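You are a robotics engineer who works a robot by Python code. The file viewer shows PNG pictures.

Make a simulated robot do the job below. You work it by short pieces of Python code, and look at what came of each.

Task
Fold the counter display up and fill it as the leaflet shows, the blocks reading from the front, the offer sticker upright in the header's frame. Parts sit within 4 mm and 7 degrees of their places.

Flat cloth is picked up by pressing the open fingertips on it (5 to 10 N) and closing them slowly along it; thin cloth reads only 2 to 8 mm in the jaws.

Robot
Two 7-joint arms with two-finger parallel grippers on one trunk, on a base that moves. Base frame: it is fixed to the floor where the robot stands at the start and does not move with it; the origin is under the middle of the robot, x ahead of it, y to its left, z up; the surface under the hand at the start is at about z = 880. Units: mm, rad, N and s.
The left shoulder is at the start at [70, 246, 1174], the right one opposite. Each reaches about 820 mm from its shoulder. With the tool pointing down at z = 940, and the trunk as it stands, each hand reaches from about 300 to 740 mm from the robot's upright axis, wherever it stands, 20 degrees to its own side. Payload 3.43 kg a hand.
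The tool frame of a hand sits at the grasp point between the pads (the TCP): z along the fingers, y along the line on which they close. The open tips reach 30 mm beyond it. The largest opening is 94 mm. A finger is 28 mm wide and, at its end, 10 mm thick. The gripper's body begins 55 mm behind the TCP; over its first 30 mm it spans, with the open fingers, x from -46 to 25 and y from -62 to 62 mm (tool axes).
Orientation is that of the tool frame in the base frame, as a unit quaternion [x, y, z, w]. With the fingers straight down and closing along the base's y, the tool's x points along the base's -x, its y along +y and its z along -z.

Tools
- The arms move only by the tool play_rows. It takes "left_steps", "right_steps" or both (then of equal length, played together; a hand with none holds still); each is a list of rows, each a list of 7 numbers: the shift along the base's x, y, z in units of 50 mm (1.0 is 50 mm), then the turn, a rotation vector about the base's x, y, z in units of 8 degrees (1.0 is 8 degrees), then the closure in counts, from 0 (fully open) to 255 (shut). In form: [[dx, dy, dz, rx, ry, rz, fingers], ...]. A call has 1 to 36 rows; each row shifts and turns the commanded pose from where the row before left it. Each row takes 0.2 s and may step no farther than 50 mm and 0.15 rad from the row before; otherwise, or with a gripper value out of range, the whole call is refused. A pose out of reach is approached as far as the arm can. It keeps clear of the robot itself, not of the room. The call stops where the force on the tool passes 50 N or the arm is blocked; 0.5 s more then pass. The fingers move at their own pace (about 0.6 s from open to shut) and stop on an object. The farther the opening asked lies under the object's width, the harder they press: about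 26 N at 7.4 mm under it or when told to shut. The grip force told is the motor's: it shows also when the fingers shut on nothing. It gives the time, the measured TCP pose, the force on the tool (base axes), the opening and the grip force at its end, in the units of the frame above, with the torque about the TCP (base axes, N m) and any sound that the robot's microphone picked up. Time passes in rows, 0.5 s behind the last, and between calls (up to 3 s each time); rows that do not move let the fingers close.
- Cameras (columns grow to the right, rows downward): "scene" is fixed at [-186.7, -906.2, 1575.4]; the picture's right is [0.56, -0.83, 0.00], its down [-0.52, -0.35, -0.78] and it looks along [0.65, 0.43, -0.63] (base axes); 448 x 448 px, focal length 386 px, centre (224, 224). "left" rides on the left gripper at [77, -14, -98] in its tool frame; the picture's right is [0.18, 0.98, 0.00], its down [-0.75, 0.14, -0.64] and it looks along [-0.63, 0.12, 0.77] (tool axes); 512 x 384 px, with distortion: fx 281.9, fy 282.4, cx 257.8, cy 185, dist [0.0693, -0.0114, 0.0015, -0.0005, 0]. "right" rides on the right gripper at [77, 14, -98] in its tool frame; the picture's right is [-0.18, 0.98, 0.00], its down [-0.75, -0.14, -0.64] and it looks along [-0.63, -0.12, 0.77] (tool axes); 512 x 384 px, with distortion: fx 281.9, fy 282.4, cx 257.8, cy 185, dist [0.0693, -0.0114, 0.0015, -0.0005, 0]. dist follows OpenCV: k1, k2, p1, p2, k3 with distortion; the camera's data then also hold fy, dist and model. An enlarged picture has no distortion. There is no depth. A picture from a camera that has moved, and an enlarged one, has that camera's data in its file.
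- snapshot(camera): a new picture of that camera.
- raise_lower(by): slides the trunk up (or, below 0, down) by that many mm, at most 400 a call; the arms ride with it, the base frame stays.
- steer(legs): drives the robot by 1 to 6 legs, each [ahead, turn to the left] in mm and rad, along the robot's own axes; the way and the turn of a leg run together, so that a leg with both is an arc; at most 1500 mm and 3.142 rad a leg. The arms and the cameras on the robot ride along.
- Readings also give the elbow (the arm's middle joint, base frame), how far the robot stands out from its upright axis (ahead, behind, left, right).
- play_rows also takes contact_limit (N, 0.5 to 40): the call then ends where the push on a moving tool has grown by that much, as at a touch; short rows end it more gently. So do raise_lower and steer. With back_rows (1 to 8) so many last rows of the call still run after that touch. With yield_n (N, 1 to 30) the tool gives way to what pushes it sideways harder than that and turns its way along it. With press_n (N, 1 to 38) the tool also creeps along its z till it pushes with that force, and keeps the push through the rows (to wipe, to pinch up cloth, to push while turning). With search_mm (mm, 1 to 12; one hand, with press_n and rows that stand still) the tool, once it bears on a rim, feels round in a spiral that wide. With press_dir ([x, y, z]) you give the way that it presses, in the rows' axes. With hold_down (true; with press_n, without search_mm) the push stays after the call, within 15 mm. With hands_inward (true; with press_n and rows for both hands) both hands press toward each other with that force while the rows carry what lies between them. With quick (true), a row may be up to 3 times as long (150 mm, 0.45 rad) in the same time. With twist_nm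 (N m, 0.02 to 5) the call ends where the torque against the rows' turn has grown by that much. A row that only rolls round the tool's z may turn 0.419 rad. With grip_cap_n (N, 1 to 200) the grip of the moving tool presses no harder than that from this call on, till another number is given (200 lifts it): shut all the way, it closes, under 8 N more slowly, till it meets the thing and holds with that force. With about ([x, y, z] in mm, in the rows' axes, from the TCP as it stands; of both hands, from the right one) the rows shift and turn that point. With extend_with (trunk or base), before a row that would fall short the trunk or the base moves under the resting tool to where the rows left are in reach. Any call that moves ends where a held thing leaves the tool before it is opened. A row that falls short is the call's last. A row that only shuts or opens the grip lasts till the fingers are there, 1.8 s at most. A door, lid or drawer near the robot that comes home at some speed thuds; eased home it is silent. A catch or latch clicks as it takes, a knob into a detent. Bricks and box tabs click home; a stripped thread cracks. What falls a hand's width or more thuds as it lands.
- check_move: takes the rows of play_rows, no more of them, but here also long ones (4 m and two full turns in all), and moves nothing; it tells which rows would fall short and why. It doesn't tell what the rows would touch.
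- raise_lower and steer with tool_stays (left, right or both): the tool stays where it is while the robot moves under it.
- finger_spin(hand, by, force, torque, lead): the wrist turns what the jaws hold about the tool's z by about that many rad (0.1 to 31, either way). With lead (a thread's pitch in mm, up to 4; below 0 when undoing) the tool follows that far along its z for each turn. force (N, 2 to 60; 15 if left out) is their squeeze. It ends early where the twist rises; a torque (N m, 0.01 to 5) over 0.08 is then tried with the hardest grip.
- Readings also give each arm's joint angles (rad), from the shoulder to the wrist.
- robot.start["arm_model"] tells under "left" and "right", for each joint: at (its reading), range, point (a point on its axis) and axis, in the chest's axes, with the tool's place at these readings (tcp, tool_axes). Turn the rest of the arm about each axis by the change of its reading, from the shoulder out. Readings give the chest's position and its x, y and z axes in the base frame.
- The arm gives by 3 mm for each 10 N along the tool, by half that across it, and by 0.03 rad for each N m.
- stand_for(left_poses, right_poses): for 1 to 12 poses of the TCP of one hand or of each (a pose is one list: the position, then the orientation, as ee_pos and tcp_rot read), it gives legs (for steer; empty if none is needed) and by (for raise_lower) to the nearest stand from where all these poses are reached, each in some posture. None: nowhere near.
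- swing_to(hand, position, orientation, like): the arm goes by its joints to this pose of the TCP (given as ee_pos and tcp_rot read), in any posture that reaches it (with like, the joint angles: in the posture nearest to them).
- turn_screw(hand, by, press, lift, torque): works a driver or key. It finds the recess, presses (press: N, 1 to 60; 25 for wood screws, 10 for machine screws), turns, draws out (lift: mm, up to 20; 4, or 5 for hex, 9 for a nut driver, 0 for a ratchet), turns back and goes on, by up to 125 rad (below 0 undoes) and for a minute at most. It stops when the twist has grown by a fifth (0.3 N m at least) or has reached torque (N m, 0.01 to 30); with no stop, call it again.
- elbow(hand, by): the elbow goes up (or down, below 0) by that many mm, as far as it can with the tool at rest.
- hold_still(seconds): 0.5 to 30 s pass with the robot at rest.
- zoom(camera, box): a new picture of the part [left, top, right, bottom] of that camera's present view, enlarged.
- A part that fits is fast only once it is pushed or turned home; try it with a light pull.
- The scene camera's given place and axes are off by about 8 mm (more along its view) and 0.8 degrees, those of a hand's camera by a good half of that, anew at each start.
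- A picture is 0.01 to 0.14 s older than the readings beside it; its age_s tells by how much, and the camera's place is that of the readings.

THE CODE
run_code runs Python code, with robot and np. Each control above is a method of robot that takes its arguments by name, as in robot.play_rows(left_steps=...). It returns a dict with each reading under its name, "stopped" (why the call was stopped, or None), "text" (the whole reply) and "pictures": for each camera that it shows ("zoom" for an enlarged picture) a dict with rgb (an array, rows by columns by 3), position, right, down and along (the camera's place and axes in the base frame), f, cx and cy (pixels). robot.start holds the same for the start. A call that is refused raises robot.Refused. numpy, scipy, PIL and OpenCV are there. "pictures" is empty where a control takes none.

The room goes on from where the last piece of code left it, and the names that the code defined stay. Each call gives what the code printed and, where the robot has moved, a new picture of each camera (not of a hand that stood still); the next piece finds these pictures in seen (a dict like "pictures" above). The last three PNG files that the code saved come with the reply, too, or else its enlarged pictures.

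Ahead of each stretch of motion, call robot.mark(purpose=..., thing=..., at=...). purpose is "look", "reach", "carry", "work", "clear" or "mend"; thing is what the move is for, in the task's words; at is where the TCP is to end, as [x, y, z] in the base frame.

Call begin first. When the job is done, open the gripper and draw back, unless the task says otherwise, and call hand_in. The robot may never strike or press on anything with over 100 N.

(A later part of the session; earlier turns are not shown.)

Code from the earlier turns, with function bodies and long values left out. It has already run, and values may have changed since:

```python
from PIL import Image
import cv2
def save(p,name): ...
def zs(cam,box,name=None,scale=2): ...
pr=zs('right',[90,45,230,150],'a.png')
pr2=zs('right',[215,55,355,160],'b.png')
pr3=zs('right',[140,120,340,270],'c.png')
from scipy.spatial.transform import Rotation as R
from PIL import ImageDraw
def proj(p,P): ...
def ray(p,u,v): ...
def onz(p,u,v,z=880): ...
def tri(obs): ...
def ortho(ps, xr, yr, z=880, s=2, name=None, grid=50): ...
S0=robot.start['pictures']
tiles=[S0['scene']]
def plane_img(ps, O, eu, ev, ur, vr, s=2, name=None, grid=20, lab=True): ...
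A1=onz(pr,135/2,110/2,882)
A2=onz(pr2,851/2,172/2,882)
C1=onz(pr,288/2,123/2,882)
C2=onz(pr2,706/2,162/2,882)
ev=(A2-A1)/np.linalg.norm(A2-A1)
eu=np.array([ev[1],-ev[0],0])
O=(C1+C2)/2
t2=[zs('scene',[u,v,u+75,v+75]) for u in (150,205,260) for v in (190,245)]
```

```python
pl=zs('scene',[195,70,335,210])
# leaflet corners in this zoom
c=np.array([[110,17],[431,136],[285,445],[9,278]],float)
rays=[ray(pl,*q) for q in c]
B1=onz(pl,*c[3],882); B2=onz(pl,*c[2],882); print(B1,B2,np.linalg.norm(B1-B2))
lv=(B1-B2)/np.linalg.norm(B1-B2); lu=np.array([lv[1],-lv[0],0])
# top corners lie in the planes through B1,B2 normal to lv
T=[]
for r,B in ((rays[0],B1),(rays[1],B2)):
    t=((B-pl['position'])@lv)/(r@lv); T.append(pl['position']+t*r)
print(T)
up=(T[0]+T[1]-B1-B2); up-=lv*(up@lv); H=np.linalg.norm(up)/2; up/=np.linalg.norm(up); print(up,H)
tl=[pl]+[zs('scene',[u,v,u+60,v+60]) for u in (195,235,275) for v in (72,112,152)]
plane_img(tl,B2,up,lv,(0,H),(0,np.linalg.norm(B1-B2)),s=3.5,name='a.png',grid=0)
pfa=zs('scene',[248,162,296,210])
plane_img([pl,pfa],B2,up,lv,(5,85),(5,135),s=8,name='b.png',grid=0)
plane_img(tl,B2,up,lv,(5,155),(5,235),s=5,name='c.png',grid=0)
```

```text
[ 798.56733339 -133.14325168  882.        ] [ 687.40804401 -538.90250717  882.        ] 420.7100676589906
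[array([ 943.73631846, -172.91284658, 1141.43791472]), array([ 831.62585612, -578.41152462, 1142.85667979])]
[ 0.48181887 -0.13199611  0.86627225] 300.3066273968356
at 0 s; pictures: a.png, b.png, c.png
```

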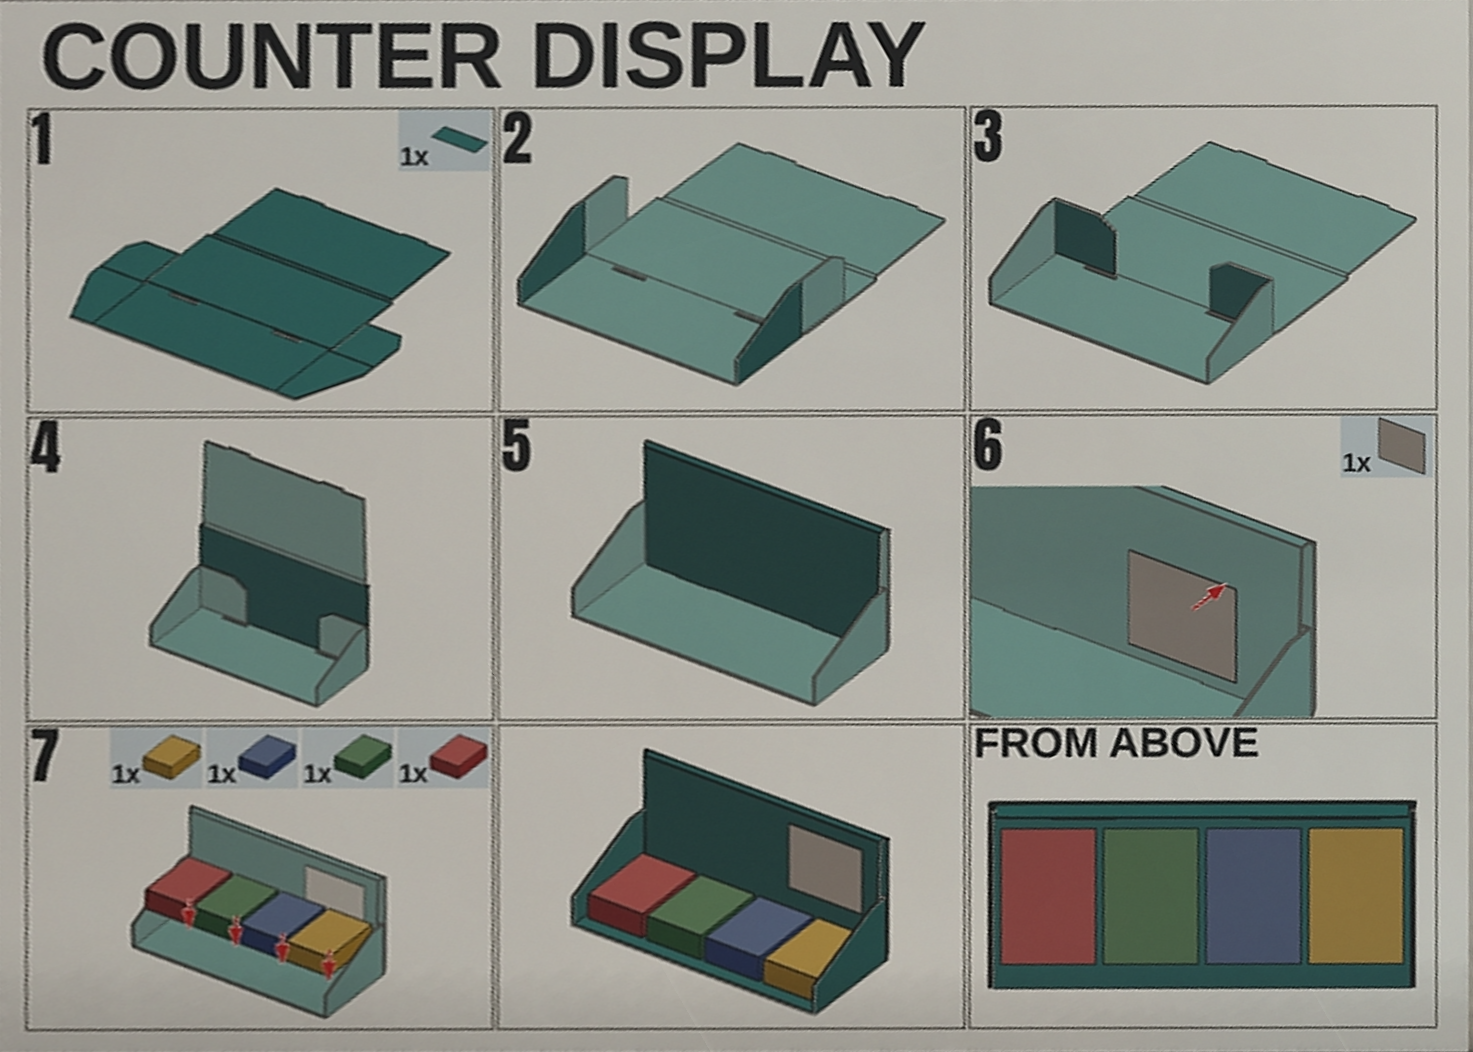

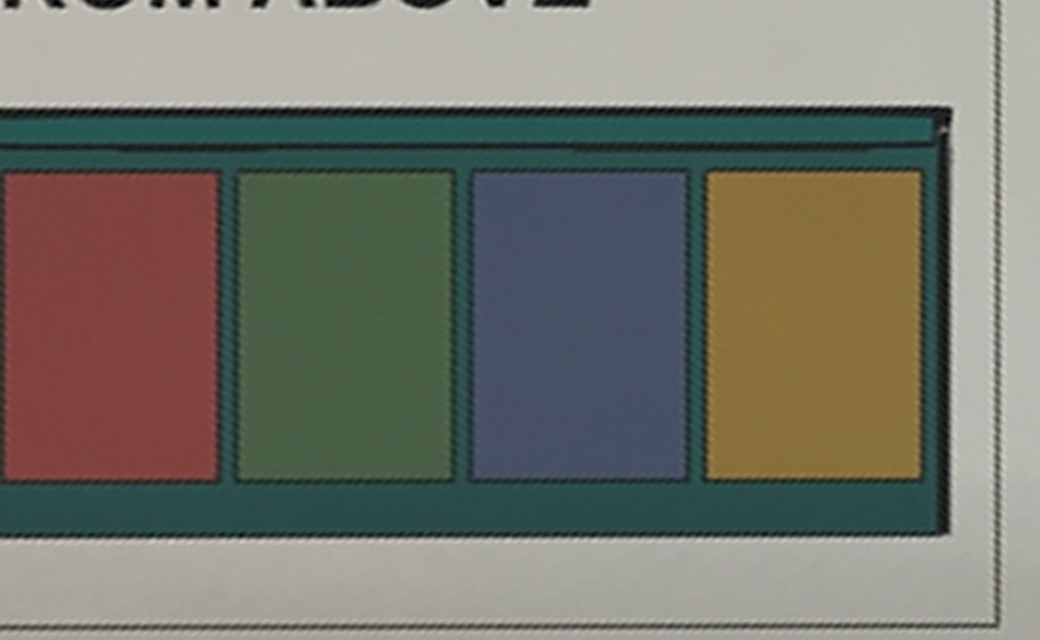

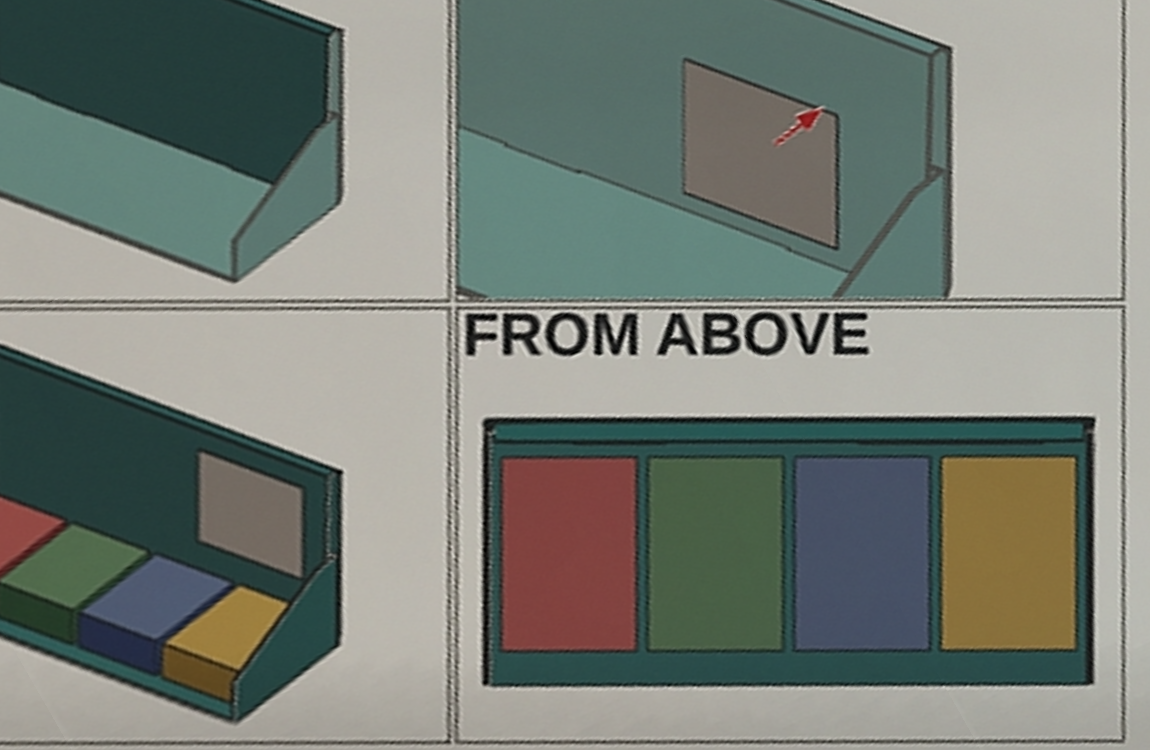

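```python
from scipy.optimize import least_squares
AM=robot.start['arm_model']; print(AM['right'])
def fk(h,q):
    m=AM[h]; Rm=np.eye(3); t=np.zeros(3); pts=[]
    for i in range(7):
        a=np.array(m['axis'][i]); a=a/np.linalg.norm(a); p=np.array(m['point'][i])
        pts.append(Rm@p+t)
        Ri=R.from_rotvec(a*(q[i]-m['at'][i])).as_matrix()
        t=Rm@(p-Ri@p)+t; Rm=Rm@Ri
    return Rm@np.array(m['tcp'])+t, Rm@np.array(m['tool_axes']).T, np.array(pts)
for h in ('left','right'):
    p,M,pts=fk(h,robot.start[h+'_joint angles']); print(p+[0.4,0.3,1174.2],np.round(M,3)); print(np.round(pts))
ez=np.array([0,0,1.]); O=np.array([O[0],O[1],880.]); Bm=np.stack([eu,ev,ez],1)
def W(u,v,z): return O+Bm@np.array([u,v,z],float)
def Bf(P): return (np.asarray(P,float)-O)@Bm
RD=R.from_quat([0,1,0,0])
def Rb(yaw=0,pitch=0,roll=0):
    # in blank frame: pitch>0 swings the fingers forward(+u); roll>0 swings fingers to +v ; yaw about vertical last
    return R.from_matrix(Bm)*R.from_euler('z',yaw,degrees=True)*R.from_euler('x',roll,degrees=True)*R.from_euler('y',-pitch,degrees=True)*RD
print(np.round(Bm.T@Rb(0,65,0).as_matrix(),2))
def q7(P,Rr): return list(map(float,P))+list(map(float,Rr.as_quat()))
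Lp=[q7(W(125,141,30),Rb()),q7(W(125,-141,30),Rb()),q7(W(310,-10,30),Rb(-90)),q7(W(70,0,150),Rb(-90)),q7(W(106,-90,50),Rb(100)),q7(W(0,0,170),Rb(-90))]
Rp=[q7(W(-5,-30,27),Rb(0,65))]
r=robot.stand_for(left_poses=Lp,right_poses=Rp); print(r['text'])
```

```text
{'at': [1.20986, 1.96803, 2.56005, 2.19737, 0.05864, -2.63859, 1.51023], 'range': [[-1.15192, 2.96706], [-0.40143, 2.56563], [-2.56563, 2.56563], [0.03491, 2.51327], [-2.86234, 2.86234], [-2.86234, 2.86234], [-3.00197, 3.00197]], 'point': [[69.9, -176.8, 0.1], [69.9, -246.0, 0.1], [38.4, -326.1, 12.0], [-12.1, -519.3, 57.6], [82.0, -505.7, 115.1], [271.9, -421.9, 207.9], [272.0, -421.8, 152.9]], 'axis': [[0.0, -1.0, 0.0002], [-0.353, -0.0002, -0.9356], [-0.362, -0.9221, 0.1368], [-0.527, 0.3234, 0.7859], [0.8351, 0.3687, 0.4082], [0.8652, -0.0509, -0.4988], [0.0016, 0.0003, -1.0]], 'slides': [False, False, False, False, False, False, False], 'tcp': [272.2, -421.8, 17.9], 'tool_axes': [[-1.0, -0.0016, -0.0016], [-0.0016, 1.0, 0.0003], [0.0016, 0.0003, -1.0]]}
[ 521.36008261  -17.53802745 1146.28950644] [[-1.     0.001  0.001]
 [ 0.001  1.    -0.001]
 [-0.001 -0.001 -1.   ]]
[[ 70. 177.   0.]
 [ 70. 246.  -0.]
 [122. 235.  69.]
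 [261. 189. 212.]
 [351. 124. 215.]
 [521. -18. 162.]
 [521. -18. 107.]]
[ 272.44129781 -421.76421429 1192.22904243] [[-1.    -0.001  0.002]
 [-0.001  1.     0.   ]
 [-0.002  0.    -1.   ]]
[[  70. -177.    0.]
 [  70. -246.    0.]
 [  38. -326.   12.]
 [ -12. -519.   58.]
 [  82. -506.  115.]
 [ 272. -422.  208.]
 [ 272. -422.  153.]]
[[-0.42  0.    0.91]
 [ 0.    1.   -0.  ]
 [-0.91  0.   -0.42]]
legs: [[0.0, -1.25], [237.2, 0.0], [0.0, 0.202]]
by: 0.0
at 0 s; pictures: scene
```

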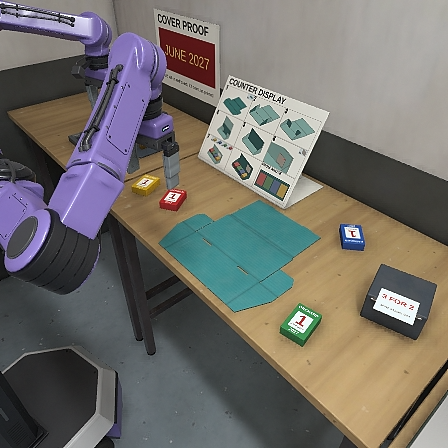

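```python
zs('scene',[0,200,248,448],'a.png')
ortho([S0['scene']],(-400,1200),(-1300,500),z=0,s=0.5,name='b.png',grid=100)
ortho([S0['right']],(-400,1200),(-1300,500),z=0,s=0.5,name='c.png',grid=100)
```

```text
at 0 s; pictures: a.png, b.png, c.png
```

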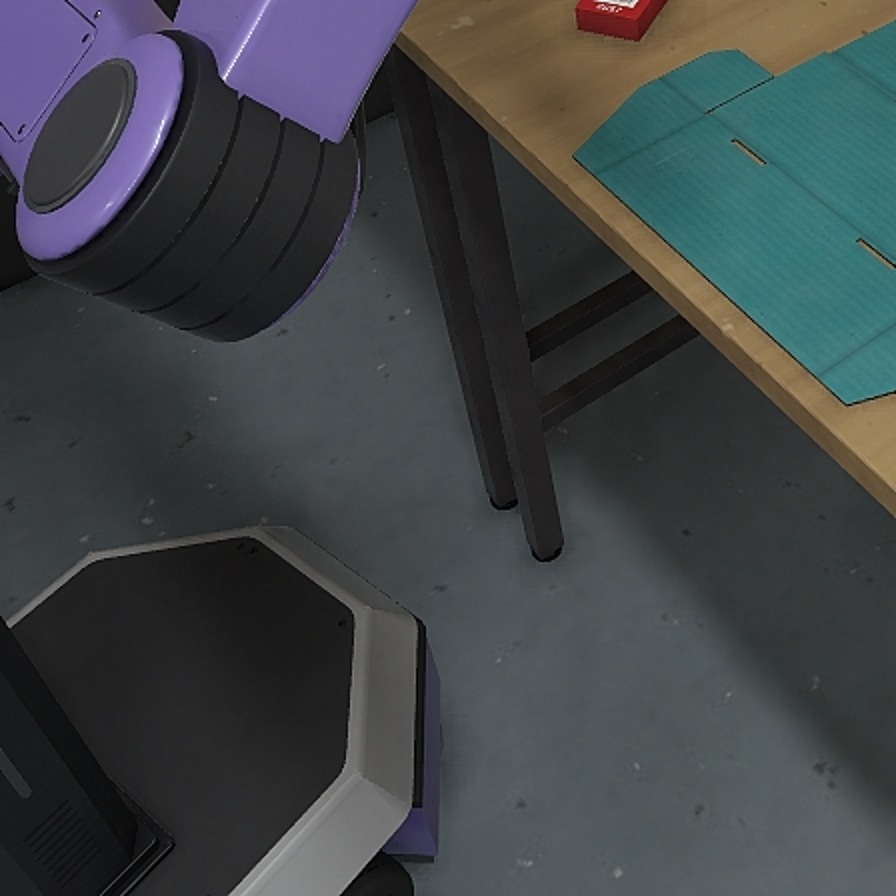

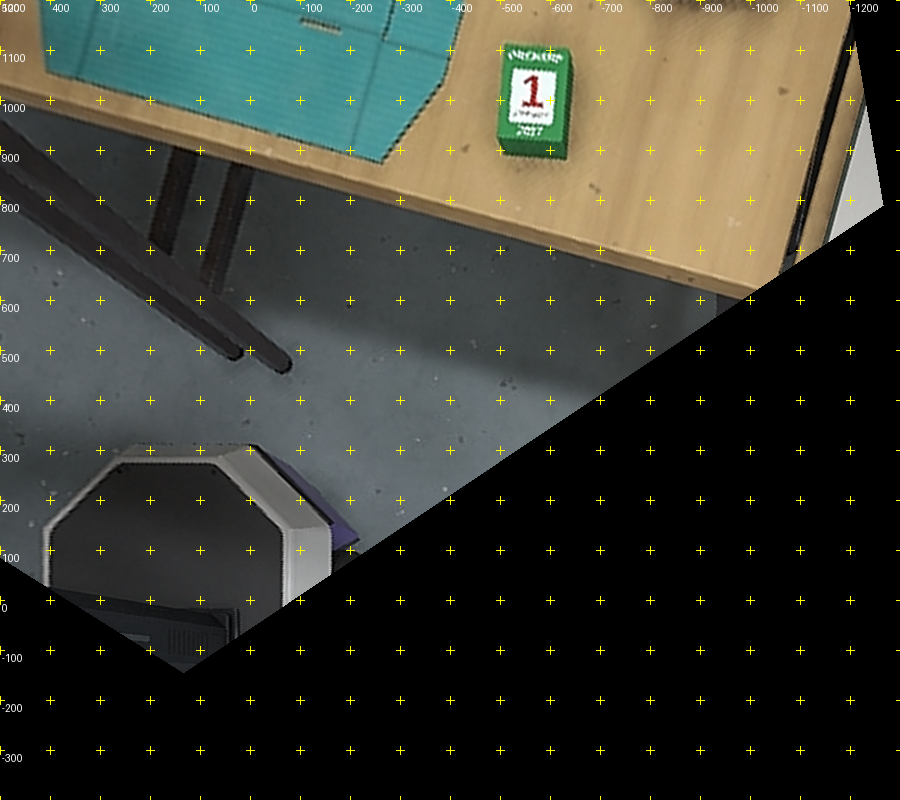

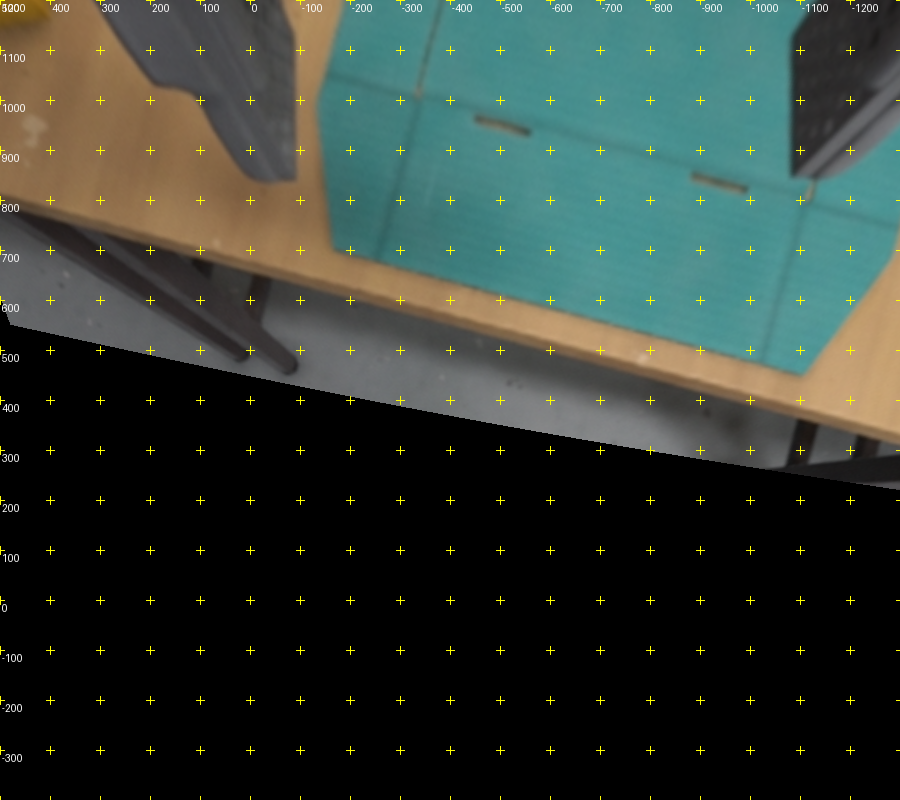

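```python
def ik(h,P,Rr,stand,q0,zc=1174.2,wreg=0.02):
    x,y,th=stand; Rc=R.from_euler('z',th).as_matrix(); Pc=Rc.T@(np.asarray(P)-[x,y,zc]); Mc=Rc.T@Rr.as_matrix()
    rg=np.array(AM[h]['range']); mid=rg.mean(1); half=(rg[:,1]-rg[:,0])/2
    def f(q):
        p,M,_=fk(h,q)
        return np.concatenate([(p-Pc)/10,R.from_matrix(M@Mc.T).as_rotvec()*20,wreg*(q-q0),0.1*((q-mid)/half)**6])
    s=least_squares(f,np.clip(q0,rg[:,0]+.01,rg[:,1]-.01),bounds=(rg[:,0],rg[:,1]),max_nfev=60)
    p,M,pts=fk(h,s.x)
    err=np.linalg.norm(p-Pc)+np.degrees(np.linalg.norm(R.from_matrix(M@Mc.T).as_rotvec()))
    marg=np.min(np.minimum(s.x-rg[:,0],rg[:,1]-s.x))
    return s.x,err,marg,(pts@Rc.T+[x,y,zc])
def standB(u,v,hd): 
    P=W(u,v,0); return (P[0],P[1],np.radians(hd)+np.arctan2(eu[1],eu[0]))
Lk=[(W(125,141,30),Rb()),(W(125,-141,30),Rb()),(W(106,-90,50),Rb(100)),(W(140,125,50),Rb(0)),(W(106,90,50),Rb(-100)),(W(310,-10,30),Rb(-90)),(W(200,0,240),Rb(-90)),(W(70,0,270),Rb(-90)),(W(0,0,170),Rb(-90)),(W(100,0,80),Rb(-90))]
Rk=[(W(-5,-30,150),Rb(0,30)),(W(-5,-30,27),Rb(0,65))]
for cand in [(-297,185,-45),(-330,130,-30),(-340,100,-20),(-330,60,-10),(-330,0,0)]:
    st=standB(*cand); print(cand,np.round(st,2))
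    for h,K in (('left',Lk),('right',Rk)):
        q=np.array(robot.start[h+'_joint angles'])
        for P,Rr in K:
            q,e,m,pts=ik(h,P,Rr,st,q)
            print('  ',h,np.round(Bf(P)),'err %.1f marg %.2f'%(e,m),np.round(q,2),'elb',np.round(Bf(pts[3])),'d %.0f'%np.linalg.norm(pts[5]-pts[1]))
```

```text
(-297, 185, -45) [  74.79 -225.34   -1.05]
   left [125. 141.  30.] err 0.0 marg 0.06 [ 2.68  0.11 -0.06  2.45 -0.25 -0.27  1.06] elb [ 60. 224. 539.] d 271
   left [ 125. -141.   30.] err 0.0 marg 0.42 [ 2.14  0.02  0.53  1.5  -0.38 -0.96  1.8 ] elb [101. 120. 430.] d 498
   left [106. -90.  50.] err 0.0 marg 0.05 [ 2.47 -0.33  0.22  1.77  0.38 -0.75  2.96] elb [ -8. 104. 489.] d 441
   left [140. 125.  50.] err 0.0 marg 0.12 [ 2.73  0.4   0.02  2.39 -0.76 -0.57  1.63] elb [102. 296. 527.] d 287
   left [106.  90.  50.] err 0.0 marg 0.13 [ 2.39  0.94  0.53  2.38 -1.14 -1.21  0.55] elb [188. 368. 410.] d 289
   left [310. -10.  30.] err 0.0 marg 0.99 [ 1.98  0.7   0.74  1.46 -0.8  -1.27  0.09] elb [206. 274. 367.] d 505
   left [200.   0. 240.] err 0.0 marg 0.64 [ 2.33  0.84  1.03  1.8  -0.5  -1.86  0.62] elb [184. 335. 429.] d 435
   left [ 70.  -0. 270.] err 0.0 marg 0.48 [ 2.32  0.78  1.29  2.04 -0.37 -1.92  1.02] elb [177. 318. 442.] d 380
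   left [  0.   0. 170.] err 0.0 marg 0.26 [ 2.12  0.67  1.29  2.25 -0.69 -1.64  1.18] elb [189. 272. 415.] d 325
   left [100.  -0.  80.] err 0.0 marg 0.38 [ 1.91  0.84  1.14  2.13 -1.01 -1.56  0.9 ] elb [212. 305. 354.] d 356
   right [ -5. -30. 150.] err 0.0 marg 0.25 [ 1.39  0.42  1.77  2.26 -1.51 -1.79  1.57] elb [-294. -297.  251.] d 322
   right [ -5. -30.  27.] err 0.0 marg 0.00 [ 1.98 -0.03  0.64  2.31 -2.86 -1.43  2.88] elb [-209. -214.  386.] d 308
(-330, 130, -30) [  28.68 -269.92   -0.79]
   left [125. 141.  30.] err 0.0 marg 0.27 [ 2.57  0.23  0.11  2.24 -0.55 -0.49  1.25] elb [ 40. 275. 516.] d 327
   left [ 125. -141.   30.] err 0.0 marg 0.35 [ 1.99 -0.05  0.74  1.32 -0.5  -1.14  1.77] elb [ 72. 142. 392.] d 530
   left [106. -90.  50.] err 0.0 marg 0.03 [ 2.39 -0.34  0.35  1.62  0.21 -0.83  2.97] elb [-23. 115. 473.] d 475
   left [140. 125.  50.] err 0.0 marg 0.34 [ 2.48  0.65  0.36  2.18 -0.92 -0.93  1.69] elb [ 82. 368. 464.] d 344
   left [106.  90.  50.] err 0.0 marg 0.31 [ 2.2   0.8   0.73  2.2  -1.07 -1.23  0.29] elb [113. 383. 403.] d 338
   left [310. -10.  30.] err 0.0 marg 0.82 [ 1.78  0.42  0.95  1.12 -0.74 -1.41 -0.09] elb [137. 255. 333.] d 561
   left [200.   0. 240.] err 0.0 marg 0.72 [ 2.24  0.58  1.07  1.58 -0.46 -1.79  0.34] elb [104. 321. 443.] d 483
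   left [ 70.  -0. 270.] err 0.0 marg 0.61 [ 2.3   0.61  1.28  1.91 -0.38 -1.86  0.73] elb [ 94. 335. 456.] d 412
   left [  0.   0. 170.] err 0.0 marg 0.35 [ 2.13  0.56  1.28  2.16 -0.69 -1.6   0.91] elb [114. 309. 424.] d 348
   left [100.  -0.  80.] err 0.0 marg 0.54 [ 1.9   0.64  1.15  1.97 -0.96 -1.51  0.64] elb [136. 320. 363.] d 395
   right [ -5. -30. 150.] err 0.0 marg 0.19 [ 1.44  0.47  1.73  2.32 -1.47 -1.93  1.9 ] elb [-210. -343.  263.] d 306
   right [ -5. -30.  27.] err 0.0 marg 0.16 [ 1.64  0.27  0.82  2.35 -2.7  -1.72  2.64] elb [-173. -309.  294.] d 298
(-340, 100, -20) [  11.26 -296.31   -0.61]
   left [125. 141.  30.] err 0.0 marg 0.41 [ 2.44  0.32  0.31  2.1  -0.7  -0.68  1.35] elb [ 27. 317. 488.] d 364
   left [ 125. -141.   30.] err 0.0 marg 0.30 [ 1.82 -0.1   0.98  1.17 -0.68 -1.34  1.81] elb [ 56. 161. 348.] d 553
   left [106. -90.  50.] err 0.0 marg 0.00 [ 2.33 -0.37  0.45  1.5   0.1  -0.91  3.  ] elb [-32. 126. 457.] d 499
   left [140. 125.  50.] err 0.0 marg 0.48 [ 2.39  0.46  0.45  2.03 -0.77 -0.89  1.48] elb [ 39. 348. 470.] d 381
   left [106.  90.  50.] err 0.0 marg 0.44 [ 2.15  0.62  0.79  2.07 -0.99 -1.18  0.12] elb [ 67. 376. 412.] d 371
   left [310. -10.  30.] err 0.0 marg 0.56 [ 1.67  0.16  1.03  0.81 -0.69 -1.51 -0.22] elb [ 90. 228. 307.] d 597
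   left [200.   0. 240.] err 0.0 marg 0.79 [ 2.17  0.38  1.12  1.41 -0.43 -1.8   0.21] elb [ 61. 306. 441.] d 515
   left [ 70.  -0. 270.] err 0.0 marg 0.69 [ 2.28  0.47  1.29  1.8  -0.38 -1.82  0.57] elb [ 45. 335. 464.] d 436
   left [  0.   0. 170.] err 0.0 marg 0.43 [ 2.12  0.45  1.29  2.09 -0.68 -1.57  0.75] elb [ 67. 321. 431.] d 368
   left [100.  -0.  80.] err 0.0 marg 0.66 [ 1.89  0.48  1.16  1.85 -0.93 -1.49  0.5 ] elb [ 91. 321. 368.] d 424
   right [ -5. -30. 150.] err 0.0 marg 0.13 [ 1.52  0.53  1.68  2.39 -1.42 -1.98  2.12] elb [-152. -360.  283.] d 288
   right [ -5. -30.  27.] err 0.0 marg 0.13 [ 1.47  0.39  0.91  2.38 -2.62 -1.96  2.65] elb [-132. -332.  247.] d 289
(-330, 60, -10) [  10.56 -337.53   -0.44]
   left [125. 141.  30.] err 0.0 marg 0.48 [ 2.39  0.24  0.4   2.03 -0.65 -0.71  1.24] elb [  3. 311. 482.] d 382
   left [ 125. -141.   30.] err 0.0 marg 0.24 [ 1.71 -0.16  1.16  1.15 -0.83 -1.47  1.83] elb [ 45. 169. 321.] d 556
   left [106. -90.  50.] err 0.9 marg 0.00 [ 2.32 -0.4   0.58  1.48  0.   -0.93  3.  ] elb [-36. 129. 453.] d 502
   left [140. 125.  50.] err 0.0 marg 0.55 [ 2.31  0.39  0.56  1.96 -0.75 -0.94  1.4 ] elb [ 15. 346. 460.] d 398
   left [106.  90.  50.] err 0.0 marg 0.50 [ 2.08  0.53  0.88  2.01 -0.97 -1.21  0.02] elb [ 37. 374. 406.] d 385
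   left [310. -10.  30.] err 0.0 marg 0.37 [ 1.56 -0.03  1.21  0.62 -0.8  -1.63 -0.29] elb [ 60. 205. 282.] d 612
   left [200.   0. 240.] err 0.0 marg 0.66 [ 2.1   0.26  1.23  1.34 -0.45 -1.85  0.16] elb [ 39. 295. 430.] d 527
   left [ 70.  -0. 270.] err 0.0 marg 0.72 [ 2.25  0.38  1.35  1.77 -0.38 -1.82  0.48] elb [ 15. 331. 464.] d 442
   left [  0.   0. 170.] err 0.0 marg 0.43 [ 2.11  0.37  1.33  2.08 -0.67 -1.57  0.65] elb [ 36. 326. 432.] d 369
   left [100.  -0.  80.] err 0.0 marg 0.70 [ 1.87  0.36  1.2   1.82 -0.92 -1.49  0.4 ] elb [ 62. 319. 367.] d 432
   right [ -5. -30. 150.] err 0.0 marg 0.03 [ 1.73  0.55  1.55  2.48 -1.32 -1.95  2.39] elb [ -71. -364.  334.] d 263
   right [ -5. -30.  27.] err 0.0 marg 0.09 [ 1.15  0.49  1.07  2.42 -2.59 -2.29  2.68] elb [ -88. -347.  173.] d 279
(-330, 0, 0) [-4.9700e+00 -3.9549e+02 -2.6000e-01]
   left [125. 141.  30.] err 0.0 marg 0.59 [ 2.33  0.21  0.44  1.93 -0.6  -0.76  1.06] elb [-35. 295. 472.] d 406
   left [ 125. -141.   30.] err 0.0 marg 0.21 [ 1.66 -0.19  1.23  1.19 -0.9  -1.52  1.77] elb [ 19. 165. 310.] d 551
   left [106. -90.  50.] err 0.0 marg 0.00 [ 2.28 -0.37  0.68  1.49 -0.16 -0.95  3.  ] elb [-45. 125. 449.] d 500
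   left [140. 125.  50.] err 0.0 marg 0.65 [ 2.23  0.35  0.63  1.86 -0.74 -1.    1.25] elb [-27. 331. 446.] d 422
   left [106.  90.  50.] err 0.0 marg 0.57 [ 2.03  0.49  0.93  1.95 -0.96 -1.25 -0.14] elb [-13. 362. 396.] d 402
   left [310. -10.  30.] err 1.8 marg 0.08 [ 1.48 -0.32  1.25  0.2  -0.78 -1.7  -0.54] elb [  4. 129. 260.] d 627
   left [200.   0. 240.] err 0.0 marg 0.57 [ 2.08  0.17  1.26  1.26 -0.44 -1.86  0.02] elb [ -2. 268. 427.] d 539
   left [ 70.  -0. 270.] err 0.0 marg 0.73 [ 2.24  0.35  1.36  1.76 -0.38 -1.82  0.33] elb [-35. 319. 464.] d 444
   left [  0.   0. 170.] err 0.0 marg 0.41 [ 2.11  0.38  1.34  2.1  -0.68 -1.57  0.5 ] elb [-17. 328. 431.] d 364
   left [100.  -0.  80.] err 0.0 marg 0.72 [ 1.86  0.32  1.21  1.79 -0.91 -1.5   0.26] elb [ 15. 310. 366.] d 437
   right [ -5. -30. 150.] err 0.0 marg 0.06 [ 2.12  0.4   1.32  2.45 -1.24 -1.67  2.57] elb [ -20. -334.  434.] d 270
   right [ -5. -30.  27.] err 0.0 marg 0.16 [ 0.79  0.46  1.31  2.35 -2.61 -2.54  2.65] elb [ -73. -349.   96.] d 297
at 0 s; pictures: none, as the robot has not moved
```

```python
def Rz(zdir,xhint):
    # tool frame from z direction and x hint, both in blank frame
    z=Bm@np.array(zdir,float); z/=np.linalg.norm(z); x=Bm@np.array(xhint,float); x-=z*(x@z); x/=np.linalg.norm(x)
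    return R.from_matrix(np.stack([x,np.cross(z,x),z],1))
def dirv(yaw,el):
    y,e=np.radians([yaw,el]); return np.array([np.cos(y)*np.cos(e),np.sin(y)*np.cos(e),-np.sin(e)])
for cand in [(-330,130,-30),(-340,100,-20),(-320,180,-35)]:
  for zc in (1174,1240):
    st=standB(*cand)
    for yaw in (0,25,45):
      for el in (30,40):
        z=dirv(yaw,el); Rr=Rz(z,[np.sin(np.radians(yaw)),-np.cos(np.radians(yaw)),0])
        P=W(*(np.array([25,-30,11])-30*z))
        q=np.array(robot.start['right_joint angles'])
        q,e,m,pts=ik('right',P+[0,0,100],Rr,st,q,zc)
        q,e,m,pts=ik('right',P,Rr,st,q,zc)
        print(cand,zc,yaw,el,'err %.1f marg %.2f'%(e,m),np.round(q,2),'elb',np.round(Bf(pts[3])),'wr',np.round(Bf(pts[5])),'d %.0f'%np.linalg.norm(pts[5]-pts[1]))
```

```text
(-330, 130, -30) 1174 0 30 err 0.0 marg 0.16 [ 1.93  0.04  0.73  2.35 -2.52 -1.58  1.29] elb [-146. -250.  374.] wr [-166.  -30.  121.] d 299
(-330, 130, -30) 1174 0 40 err 0.0 marg 0.17 [ 1.56  0.42  1.07  2.34 -2.43 -1.52  0.65] elb [-202. -337.  276.] wr [-144.  -30.  152.] d 300
(-330, 130, -30) 1174 25 30 err 0.0 marg 0.17 [ 0.3   0.75  2.11  2.34 -2.61 -0.89 -0.94] elb [-411. -314.   80.] wr [-148. -111.  121.] d 300
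(-330, 130, -30) 1174 25 40 err 0.0 marg 0.17 [ 0.77  0.78  1.77  2.34 -2.42 -1.08 -0.63] elb [-344. -358.  137.] wr [-128. -101.  152.] d 301
(-330, 130, -30) 1174 45 30 err 0.0 marg 0.30 [ 0.89  0.92  1.68  2.21 -2.02 -0.49 -1.46] elb [-363. -380.  171.] wr [-110. -165.  121.] d 335
(-330, 130, -30) 1174 45 40 err 0.0 marg 0.29 [ 1.03  0.86  1.63  2.23 -1.95 -0.74 -1.27] elb [-334. -382.  187.] wr [ -94. -149.  152.] d 332
(-330, 130, -30) 1240 0 30 err 0.0 marg 0.26 [ 1.76 -0.09  0.6   2.19 -2.61 -1.63  1.41] elb [-123. -225.  391.] wr [-166.  -30.  121.] d 341
(-330, 130, -30) 1240 0 40 err 0.0 marg 0.25 [ 1.47  0.34  0.93  2.21 -2.61 -1.46  0.75] elb [-188. -320.  315.] wr [-144.  -30.  152.] d 336
(-330, 130, -30) 1240 25 30 err 0.0 marg 0.21 [ 0.03  0.63  2.25  2.18 -2.65 -0.73 -1.26] elb [-447. -263.  114.] wr [-148. -111.  121.] d 342
(-330, 130, -30) 1240 25 40 err 0.0 marg 0.30 [ 0.42  0.72  1.94  2.21 -2.57 -0.97 -0.88] elb [-384. -318.  149.] wr [-128. -101.  152.] d 337
(-330, 130, -30) 1240 45 30 err 0.0 marg 0.45 [ 0.73  0.86  1.69  2.06 -2.04 -0.39 -1.66] elb [-368. -363.  205.] wr [-110. -165.  121.] d 373
(-330, 130, -30) 1240 45 40 err 0.0 marg 0.42 [ 0.84  0.81  1.66  2.1  -2.06 -0.66 -1.4 ] elb [-344. -365.  214.] wr [ -94. -149.  152.] d 365
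(-340, 100, -20) 1174 0 30 err 0.0 marg 0.13 [ 1.81  0.15  0.77  2.39 -2.38 -1.82  1.34] elb [ -97. -273.  342.] wr [-165.  -30.  121.] d 288
(-340, 100, -20) 1174 0 40 err 0.0 marg 0.12 [ 1.59  0.42  1.02  2.39 -2.32 -1.71  0.89] elb [-133. -338.  285.] wr [-144.  -30.  152.] d 286
(-340, 100, -20) 1174 25 30 err 0.0 marg 0.06 [ 0.11  0.78  2.22  2.43 -2.81 -0.97 -0.78] elb [-384. -345.   75.] wr [-148. -111.  121.] d 276
(-340, 100, -20) 1174 25 40 err 0.0 marg 0.08 [ 0.8   0.87  1.71  2.43 -2.56 -1.17 -0.36] elb [-285. -398.  151.] wr [-128. -101.  152.] d 276
(-340, 100, -20) 1174 45 30 err 0.0 marg 0.18 [ 0.61  1.02  1.91  2.33 -2.32 -0.56 -1.19] elb [-336. -410.  156.] wr [-110. -165.  121.] d 303
(-340, 100, -20) 1174 45 40 err 0.0 marg 0.17 [ 0.91  0.98  1.71  2.34 -2.18 -0.79 -1.02] elb [-295. -416.  183.] wr [ -94. -149.  152.] d 300
(-340, 100, -20) 1240 0 30 err 0.0 marg 0.29 [ 1.71 -0.02  0.62  2.23 -2.45 -1.82  1.5 ] elb [ -78. -231.  375.] wr [-166.  -30.  121.] d 332
(-340, 100, -20) 1240 0 40 err 0.0 marg 0.26 [ 1.59  0.26  0.82  2.25 -2.47 -1.63  1.06] elb [-109. -303.  344.] wr [-144.  -30.  152.] d 324
(-340, 100, -20) 1240 25 30 err 0.0 marg 0.05 [-0.24  0.56  2.44  2.26 -2.82 -0.76 -1.24] elb [-442. -271.  107.] wr [-148. -111.  121.] d 322
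(-340, 100, -20) 1240 25 40 err 0.0 marg 0.13 [ 0.3   0.78  2.01  2.29 -2.73 -1.04 -0.67] elb [-347. -355.  149.] wr [-128. -101.  152.] d 315
(-340, 100, -20) 1240 45 30 err 0.0 marg 0.34 [ 0.38  0.93  1.99  2.17 -2.34 -0.47 -1.43] elb [-354. -387.  184.] wr [-110. -165.  121.] d 345
(-340, 100, -20) 1240 45 40 err 0.0 marg 0.31 [ 0.63  0.92  1.82  2.21 -2.3  -0.72 -1.18] elb [-316. -396.  203.] wr [ -94. -149.  152.] d 336
(-320, 180, -35) 1174 0 30 err 0.0 marg 0.08 [ 1.78  0.35  0.77  2.36 -2.78 -1.4   0.93] elb [-223. -286.  330.] wr [-166.  -30.  121.] d 296
(-320, 180, -35) 1174 0 40 err 0.0 marg 0.16 [ 1.38  0.62  1.21  2.35 -2.54 -1.36  0.31] elb [-287. -322.  236.] wr [-144.  -30.  152.] d 298
(-320, 180, -35) 1174 25 30 err 0.0 marg 0.22 [ 0.5   0.87  2.    2.3  -2.45 -0.72 -1.04] elb [-430. -292.  118.] wr [-148. -111.  121.] d 313
(-320, 180, -35) 1174 25 40 err 0.0 marg 0.22 [ 0.86  0.85  1.75  2.3  -2.28 -0.92 -0.83] elb [-383. -319.  160.] wr [-128. -101.  152.] d 313
(-320, 180, -35) 1174 45 30 err 0.0 marg 0.38 [ 1.01  0.94  1.61  2.13 -1.57 -0.45 -1.9 ] elb [-391. -334.  191.] wr [-110. -165.  121.] d 357
(-320, 180, -35) 1174 45 40 err 0.0 marg 0.36 [ 1.09  0.88  1.61  2.15 -1.67 -0.7  -1.59] elb [-370. -335.  200.] wr [ -94. -149.  152.] d 352
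(-320, 180, -35) 1240 0 30 err 0.0 marg 0.10 [ 1.87 -0.13  0.49  2.2  -2.76 -1.49  1.49] elb [-145. -180.  420.] wr [-166.  -30.  121.] d 339
(-320, 180, -35) 1240 0 40 err 0.0 marg 0.12 [ 1.42  0.5   0.98  2.21 -2.74 -1.27  0.51] elb [-258. -307.  304.] wr [-144.  -30.  152.] d 334
(-320, 180, -35) 1240 25 30 err 0.0 marg 0.37 [ 0.26  0.78  2.11  2.14 -2.48 -0.6  -1.3 ] elb [-450. -255.  147.] wr [-148. -111.  121.] d 354
(-320, 180, -35) 1240 25 40 err 0.0 marg 0.35 [ 0.57  0.79  1.88  2.16 -2.41 -0.83 -1.02] elb [-406. -288.  177.] wr [-128. -101.  152.] d 348
(-320, 180, -35) 1240 45 30 err 0.0 marg 0.53 [ 0.84  0.87  1.63  1.98 -1.52 -0.39 -2.15] elb [-391. -317.  222.] wr [-110. -165.  121.] d 393
(-320, 180, -35) 1240 45 40 err 0.0 marg 0.49 [ 0.95  0.83  1.6   2.02 -1.76 -0.6  -1.72] elb [-370. -322.  234.] wr [ -94. -149.  152.] d 383
at 0 s; pictures: none, as the robot has not moved
```

```python
ST={}
def upd(r):
    for k,v in r.items():
        if k not in('pictures','text'): ST[k]=v
    return r
upd(robot.start)
def pose(h): return np.array(ST[h+'_ee_pos'],float),R.from_quat(ST[h+'_tcp_rot'])
def show(r=None,hs=('left','right')):
    if r is not None: print('t',r.get('time_s'),'stopped:',r.get('stopped'),'|',[l for l in r['text'].split('\n') if 'sound' in l.lower() or 'mean' in l.lower() or 'short' in l.lower()])
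    for h in hs:
        P,Rr=pose(h); M=Bm.T@Rr.as_matrix()
        print(h,'uvz',np.round(Bf(P),1),'z',np.round(M[:,2],3),'x',np.round(M[:,0],2),'F',np.round(np.array(ST[h+'_wrist_force'])@Bm,1),'T',np.round(np.array(ST[h+'_wrist_torque'])@Bm,2),'op',ST[h+'_opening'],'g',ST[h+'_gripper_force'],'q',np.round(ST[h+'_joint angles'],2))
robot.mark(purpose='reach',thing='counter display blank',at=[float(x) for x in W(97,141,30)])
r=upd(robot.steer(legs=[[0,-1.469],[272,0],[0,0.68]]))
print(r['text']); show(r)
```

```text
time_s: 7.5
left_ee_pos: [388.6, -653.4, 1144.8]
left_tcp_rot: [0.378, 0.926, 0.0, 0.0]
left_wrist_force: [-0.3, -0.3, -0.2]
left_wrist_torque: [-0.02, -0.01, 0.03]
left_opening: 93.9
left_gripper_force: 0.0
left_joint angles: [2.491, -0.14, 0.668, 1.211, 0.171, -1.593, 1.168]
left_elbow: [346.6, -318.8, 1387.7]
right_ee_pos: [-72.6, -766.4, 1191.3]
right_tcp_rot: [0.377, 0.926, 0.001, 0.001]
right_wrist_force: [0.4, 0.9, 0.0]
right_wrist_torque: [0.02, 0.0, 0.03]
right_opening: 93.9
right_gripper_force: 0.1
right_joint angles: [1.206, 1.967, 2.562, 2.196, 0.058, -2.637, 1.508]
right_elbow: [-344.8, -632.7, 1231.9]
trunk travel left (down, up): [-754.0, 86.0]
robot x, y, heading: [30.7, -276.2, -0.78]
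stands out: [579.0, 272.0, 309.0, 594.0]
chest position: [28.5, -274.0, 1174.1]
chest axes: [[0.7134, -0.7008, 0.0], [0.7008, 0.7134, 0.0007], [-0.0005, -0.0005, 1.0]]
t 7.5 stopped: None | []
left uvz [ 116.9 -147.3  264.8] z [ 0.  0. -1.] x [-0.87  0.49  0.  ] F [-0.2 -0.4 -0.2] T [-0.02 -0.01  0.03] op 93.9 g 0.0 q [ 2.49 -0.14  0.67  1.21  0.17 -1.59  1.17]
right uvz [-299.3 -375.8  311.3] z [ 0.002  0.002 -1.   ] x [-0.87  0.49 -0.  ] F [0.2 1.  0. ] T [0.02 0.01 0.03] op 93.9 g 0.1 q [ 1.21  1.97  2.56  2.2   0.06 -2.64  1.51]
at 8 s; pictures: scene, right, left
```

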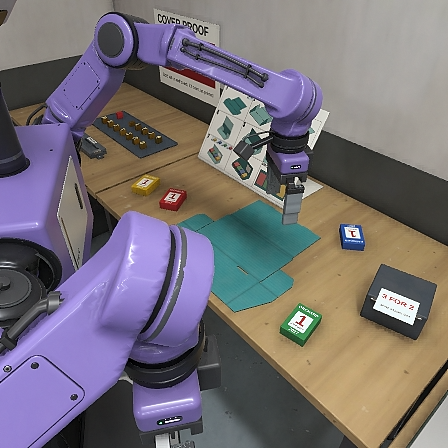

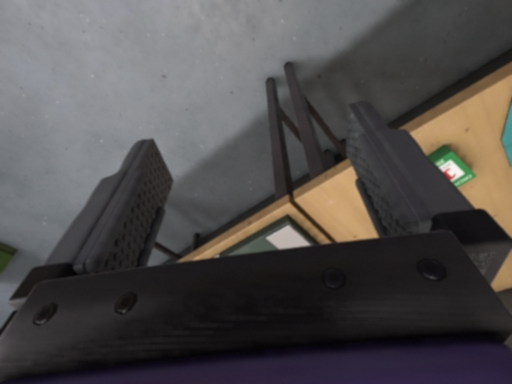

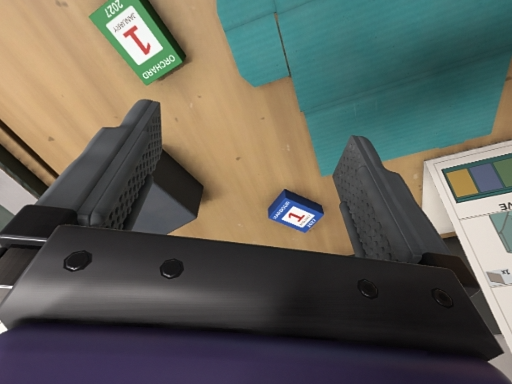

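```python
ph=zs('scene',[225,110,345,230],'a.png')
P,Rr=pose('left')
# view of hand in its own x-z plane
M=Rr.as_matrix()
plane_img([ph],P+M[:,1]*(-14),-M[:,2],M[:,0],(-40,260),(-100,140),s=3,name='b.png')
L1=[seen['left']]+[zs('left',[u,v,u+180,v+135]) for u in (60,200,330) for v in (0,110)]
plane_img(L1,W(0,0,2),eu,ev,(20,460),(-420,160),s=2,name='c.png')
S1=dict(seen)
```

```text
at 8 s; pictures: a.png, b.png, c.png
```

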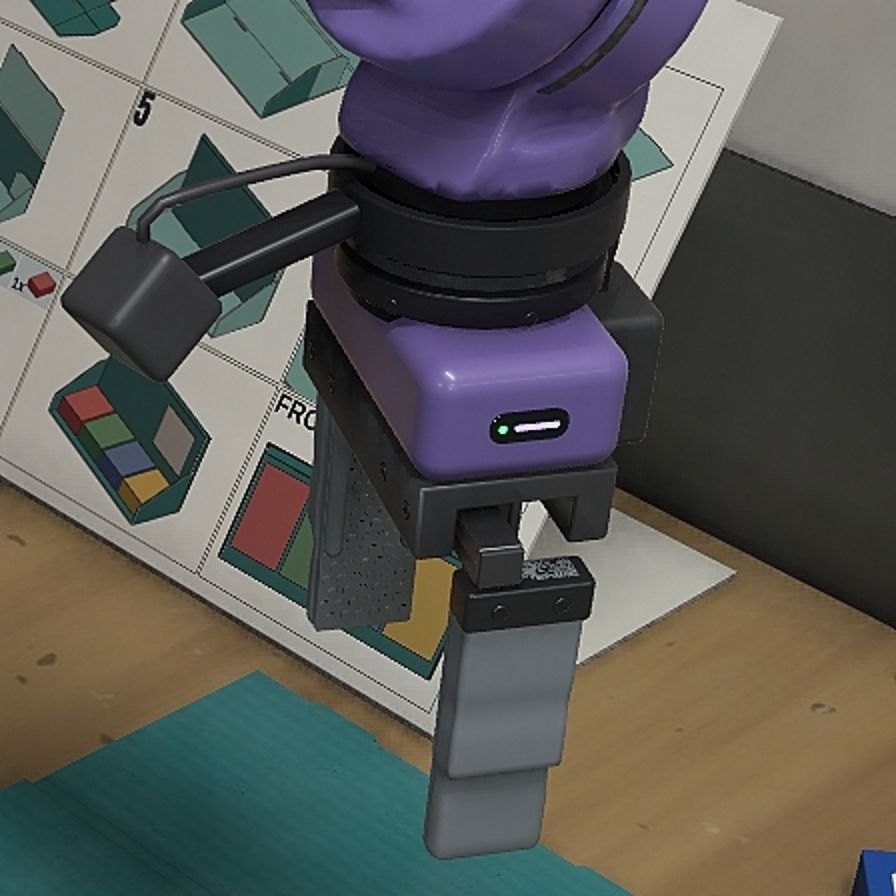

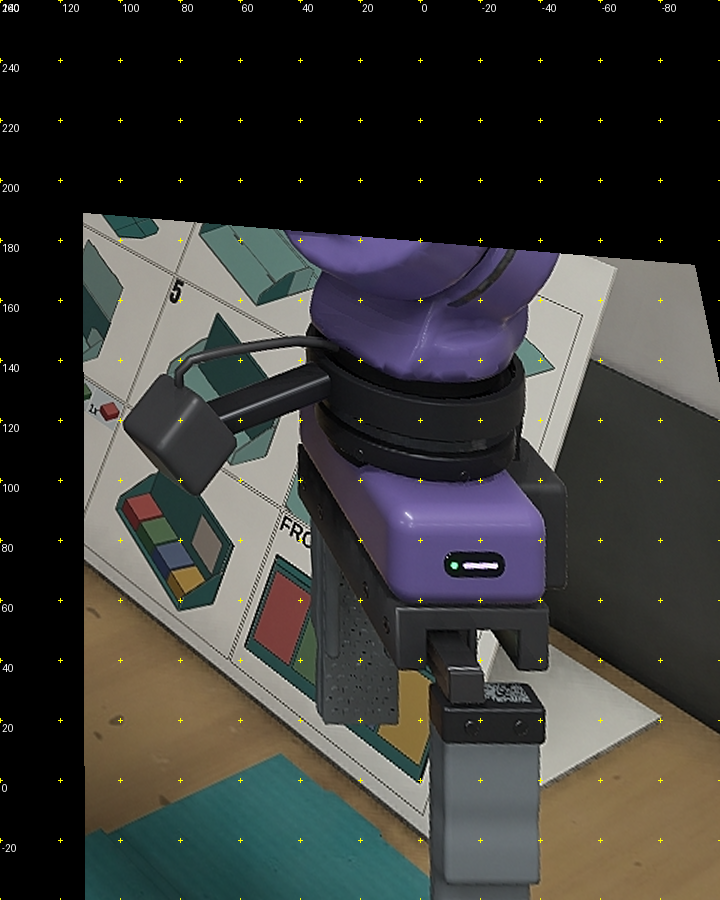

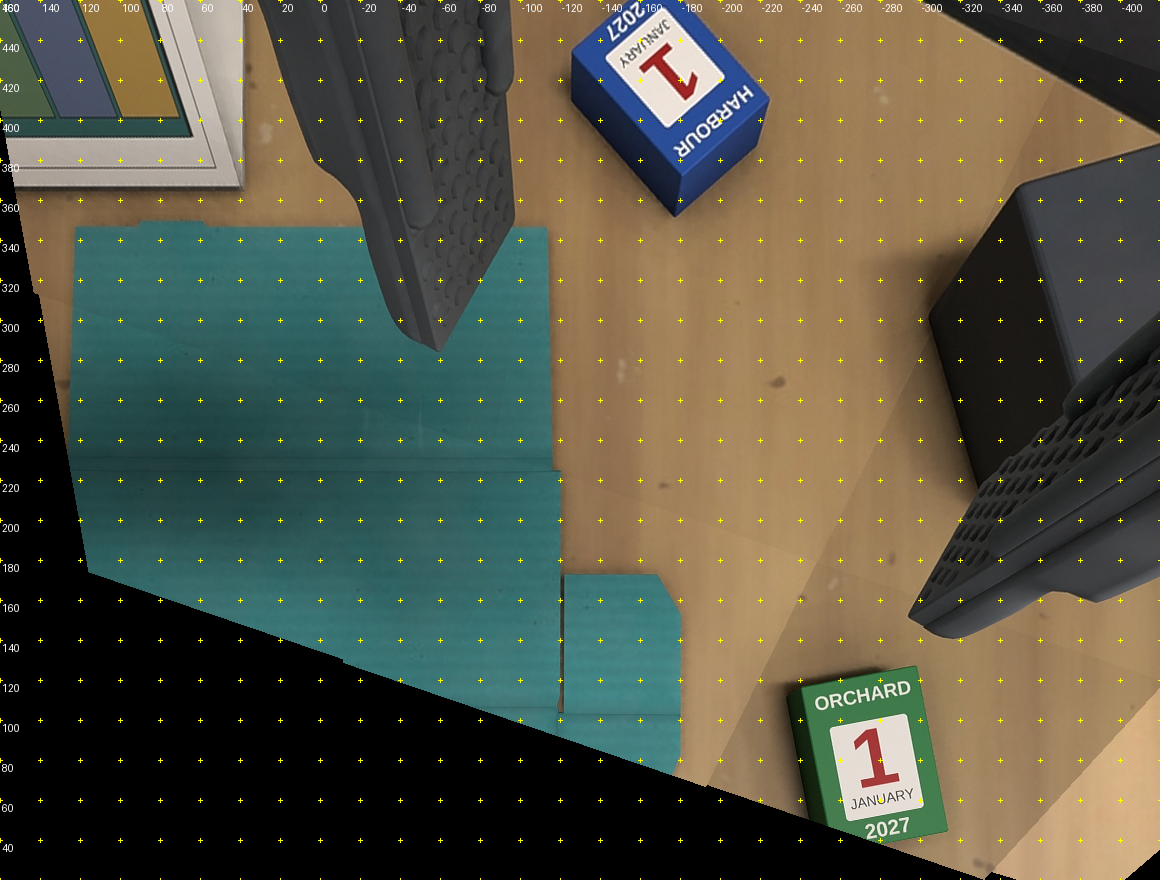

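```python
from scipy.spatial.transform import Slerp
from scipy.interpolate import CubicSpline, PchipInterpolator
def cnt(op): return float(np.clip(255*(1-op/94.0),0,255))
GR={'left':0.0,'right':0.0}
def path(h,wps,n=None,step=30,rstep=0.11,start=None,smooth=True):
    """wps: list of (P,R,opening or None). returns list of (P,R,cnt) samples"""
    P0,R0=start if start is not None else pose(h)
    Ps=[P0]; Rs=[R0]; Gs=[GR[h]]
    for w in wps:
        Ps.append(np.array(w[0],float)); Rs.append(w[1] if w[1] is not None else Rs[-1]); Gs.append(cnt(w[2]) if len(w)>2 and w[2] is not None else Gs[-1])
    c=[max(np.linalg.norm(Ps[i+1]-Ps[i])/step,(Rs[i+1]*Rs[i].inv()).magnitude()/rstep,0.3) for i in range(len(Ps)-1)]
    t=np.concatenate([[0],np.cumsum(c)])
    if n is None: n=max(1,int(np.ceil(t[-1])))
    ts=np.linspace(0,t[-1],n+1)[1:]; ts[-1]=t[-1]
    Pi=PchipInterpolator(t,np.array(Ps))(ts) if (smooth and len(Ps)>2) else np.stack([np.interp(ts,t,np.array(Ps)[:,k]) for k in range(3)],1)
    Ri=Slerp(t,R.concatenate(Rs))(ts); Gi=np.interp(ts,t,Gs)
    return [(Pi[i],Ri[i],Gi[i]) for i in range(n)]
def rows(h,smp,start=None):
    P,Rr=start if start is not None else pose(h); out=[]
    for p,r,g in smp:
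        out.append([float(x) for x in (p-P)/50]+[float(x) for x in (r*Rr.inv()).as_rotvec()/np.radians(8)]+[float(round(g))]); P,Rr=p,r
    return out
def mk(L=None,Rt=None,n=None,**k):
    d={}
    if n is None:
        n=max([len(path(h,w,**k)) for h,w in (('left',L),('right',Rt)) if w])
    for h,w in (('left',L),('right',Rt)):
        if w: d[h+'_steps']=rows(h,path(h,w,n=n,**k))
    return d
def play(d,**k):
    r=upd(robot.play_rows(**d,**k))
    for h in('left','right'):
        if h+'_steps' in d: GR[h]=d[h+'_steps'][-1][6]
    show(r,[h for h in('left','right') if h+'_steps' in d]); return r
def chk(d):
    r=robot.check_move(**d); print(len(list(d.values())[0]),'rows:',r['text']); return r
def mark(p,t,P): robot.mark(purpose=p,thing=t,at=[float(round(x,1)) for x in P])
zh=dirv(35,30); Rhold=Rz(zh,[-np.sin(np.radians(35)),np.cos(np.radians(35)),0])
Phold=W(*(np.array([25,-10,10.7])-30*zh))
d=mk(L=[(W(97,140,130),Rb(0),94)],Rt=[(W(-130,-200,190),Rz(dirv(35,55),[-0.7,0.7,0]),30),(Phold+[0,0,45],Rhold,0)])
chk(d)
chk(mk(Rt=[(W(-130,-200,190),Rz(dirv(35,55),[-0.7,0.7,0]),30),(Phold+[0,0,45],Rhold,0),(Phold,Rhold,0)]))
```

```text
18 rows: right hand would fall short: row 8, 9, 10, 11, 12, 13, 14, 15, 16, 17, 18 (row 8: joint 4 at its end (1 is at the shoulder); short by 30.0 mm and 0.07 rad; another posture of the arm reaches the last pose; with extend_with the robot looks for a place from which the rows are in reach)
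19 rows: right hand would fall short: row 7, 8, 9, 10, 11, 12, 13, 14, 15, 16, 17, 18, 19 (row 7: joint 4 at its end (1 is at the shoulder); short by 8.0 mm and 0.017 rad; another posture of the arm reaches the last pose; with extend_with the robot looks for a place from which the rows are in reach)
at 8 s; pictures: scene
```

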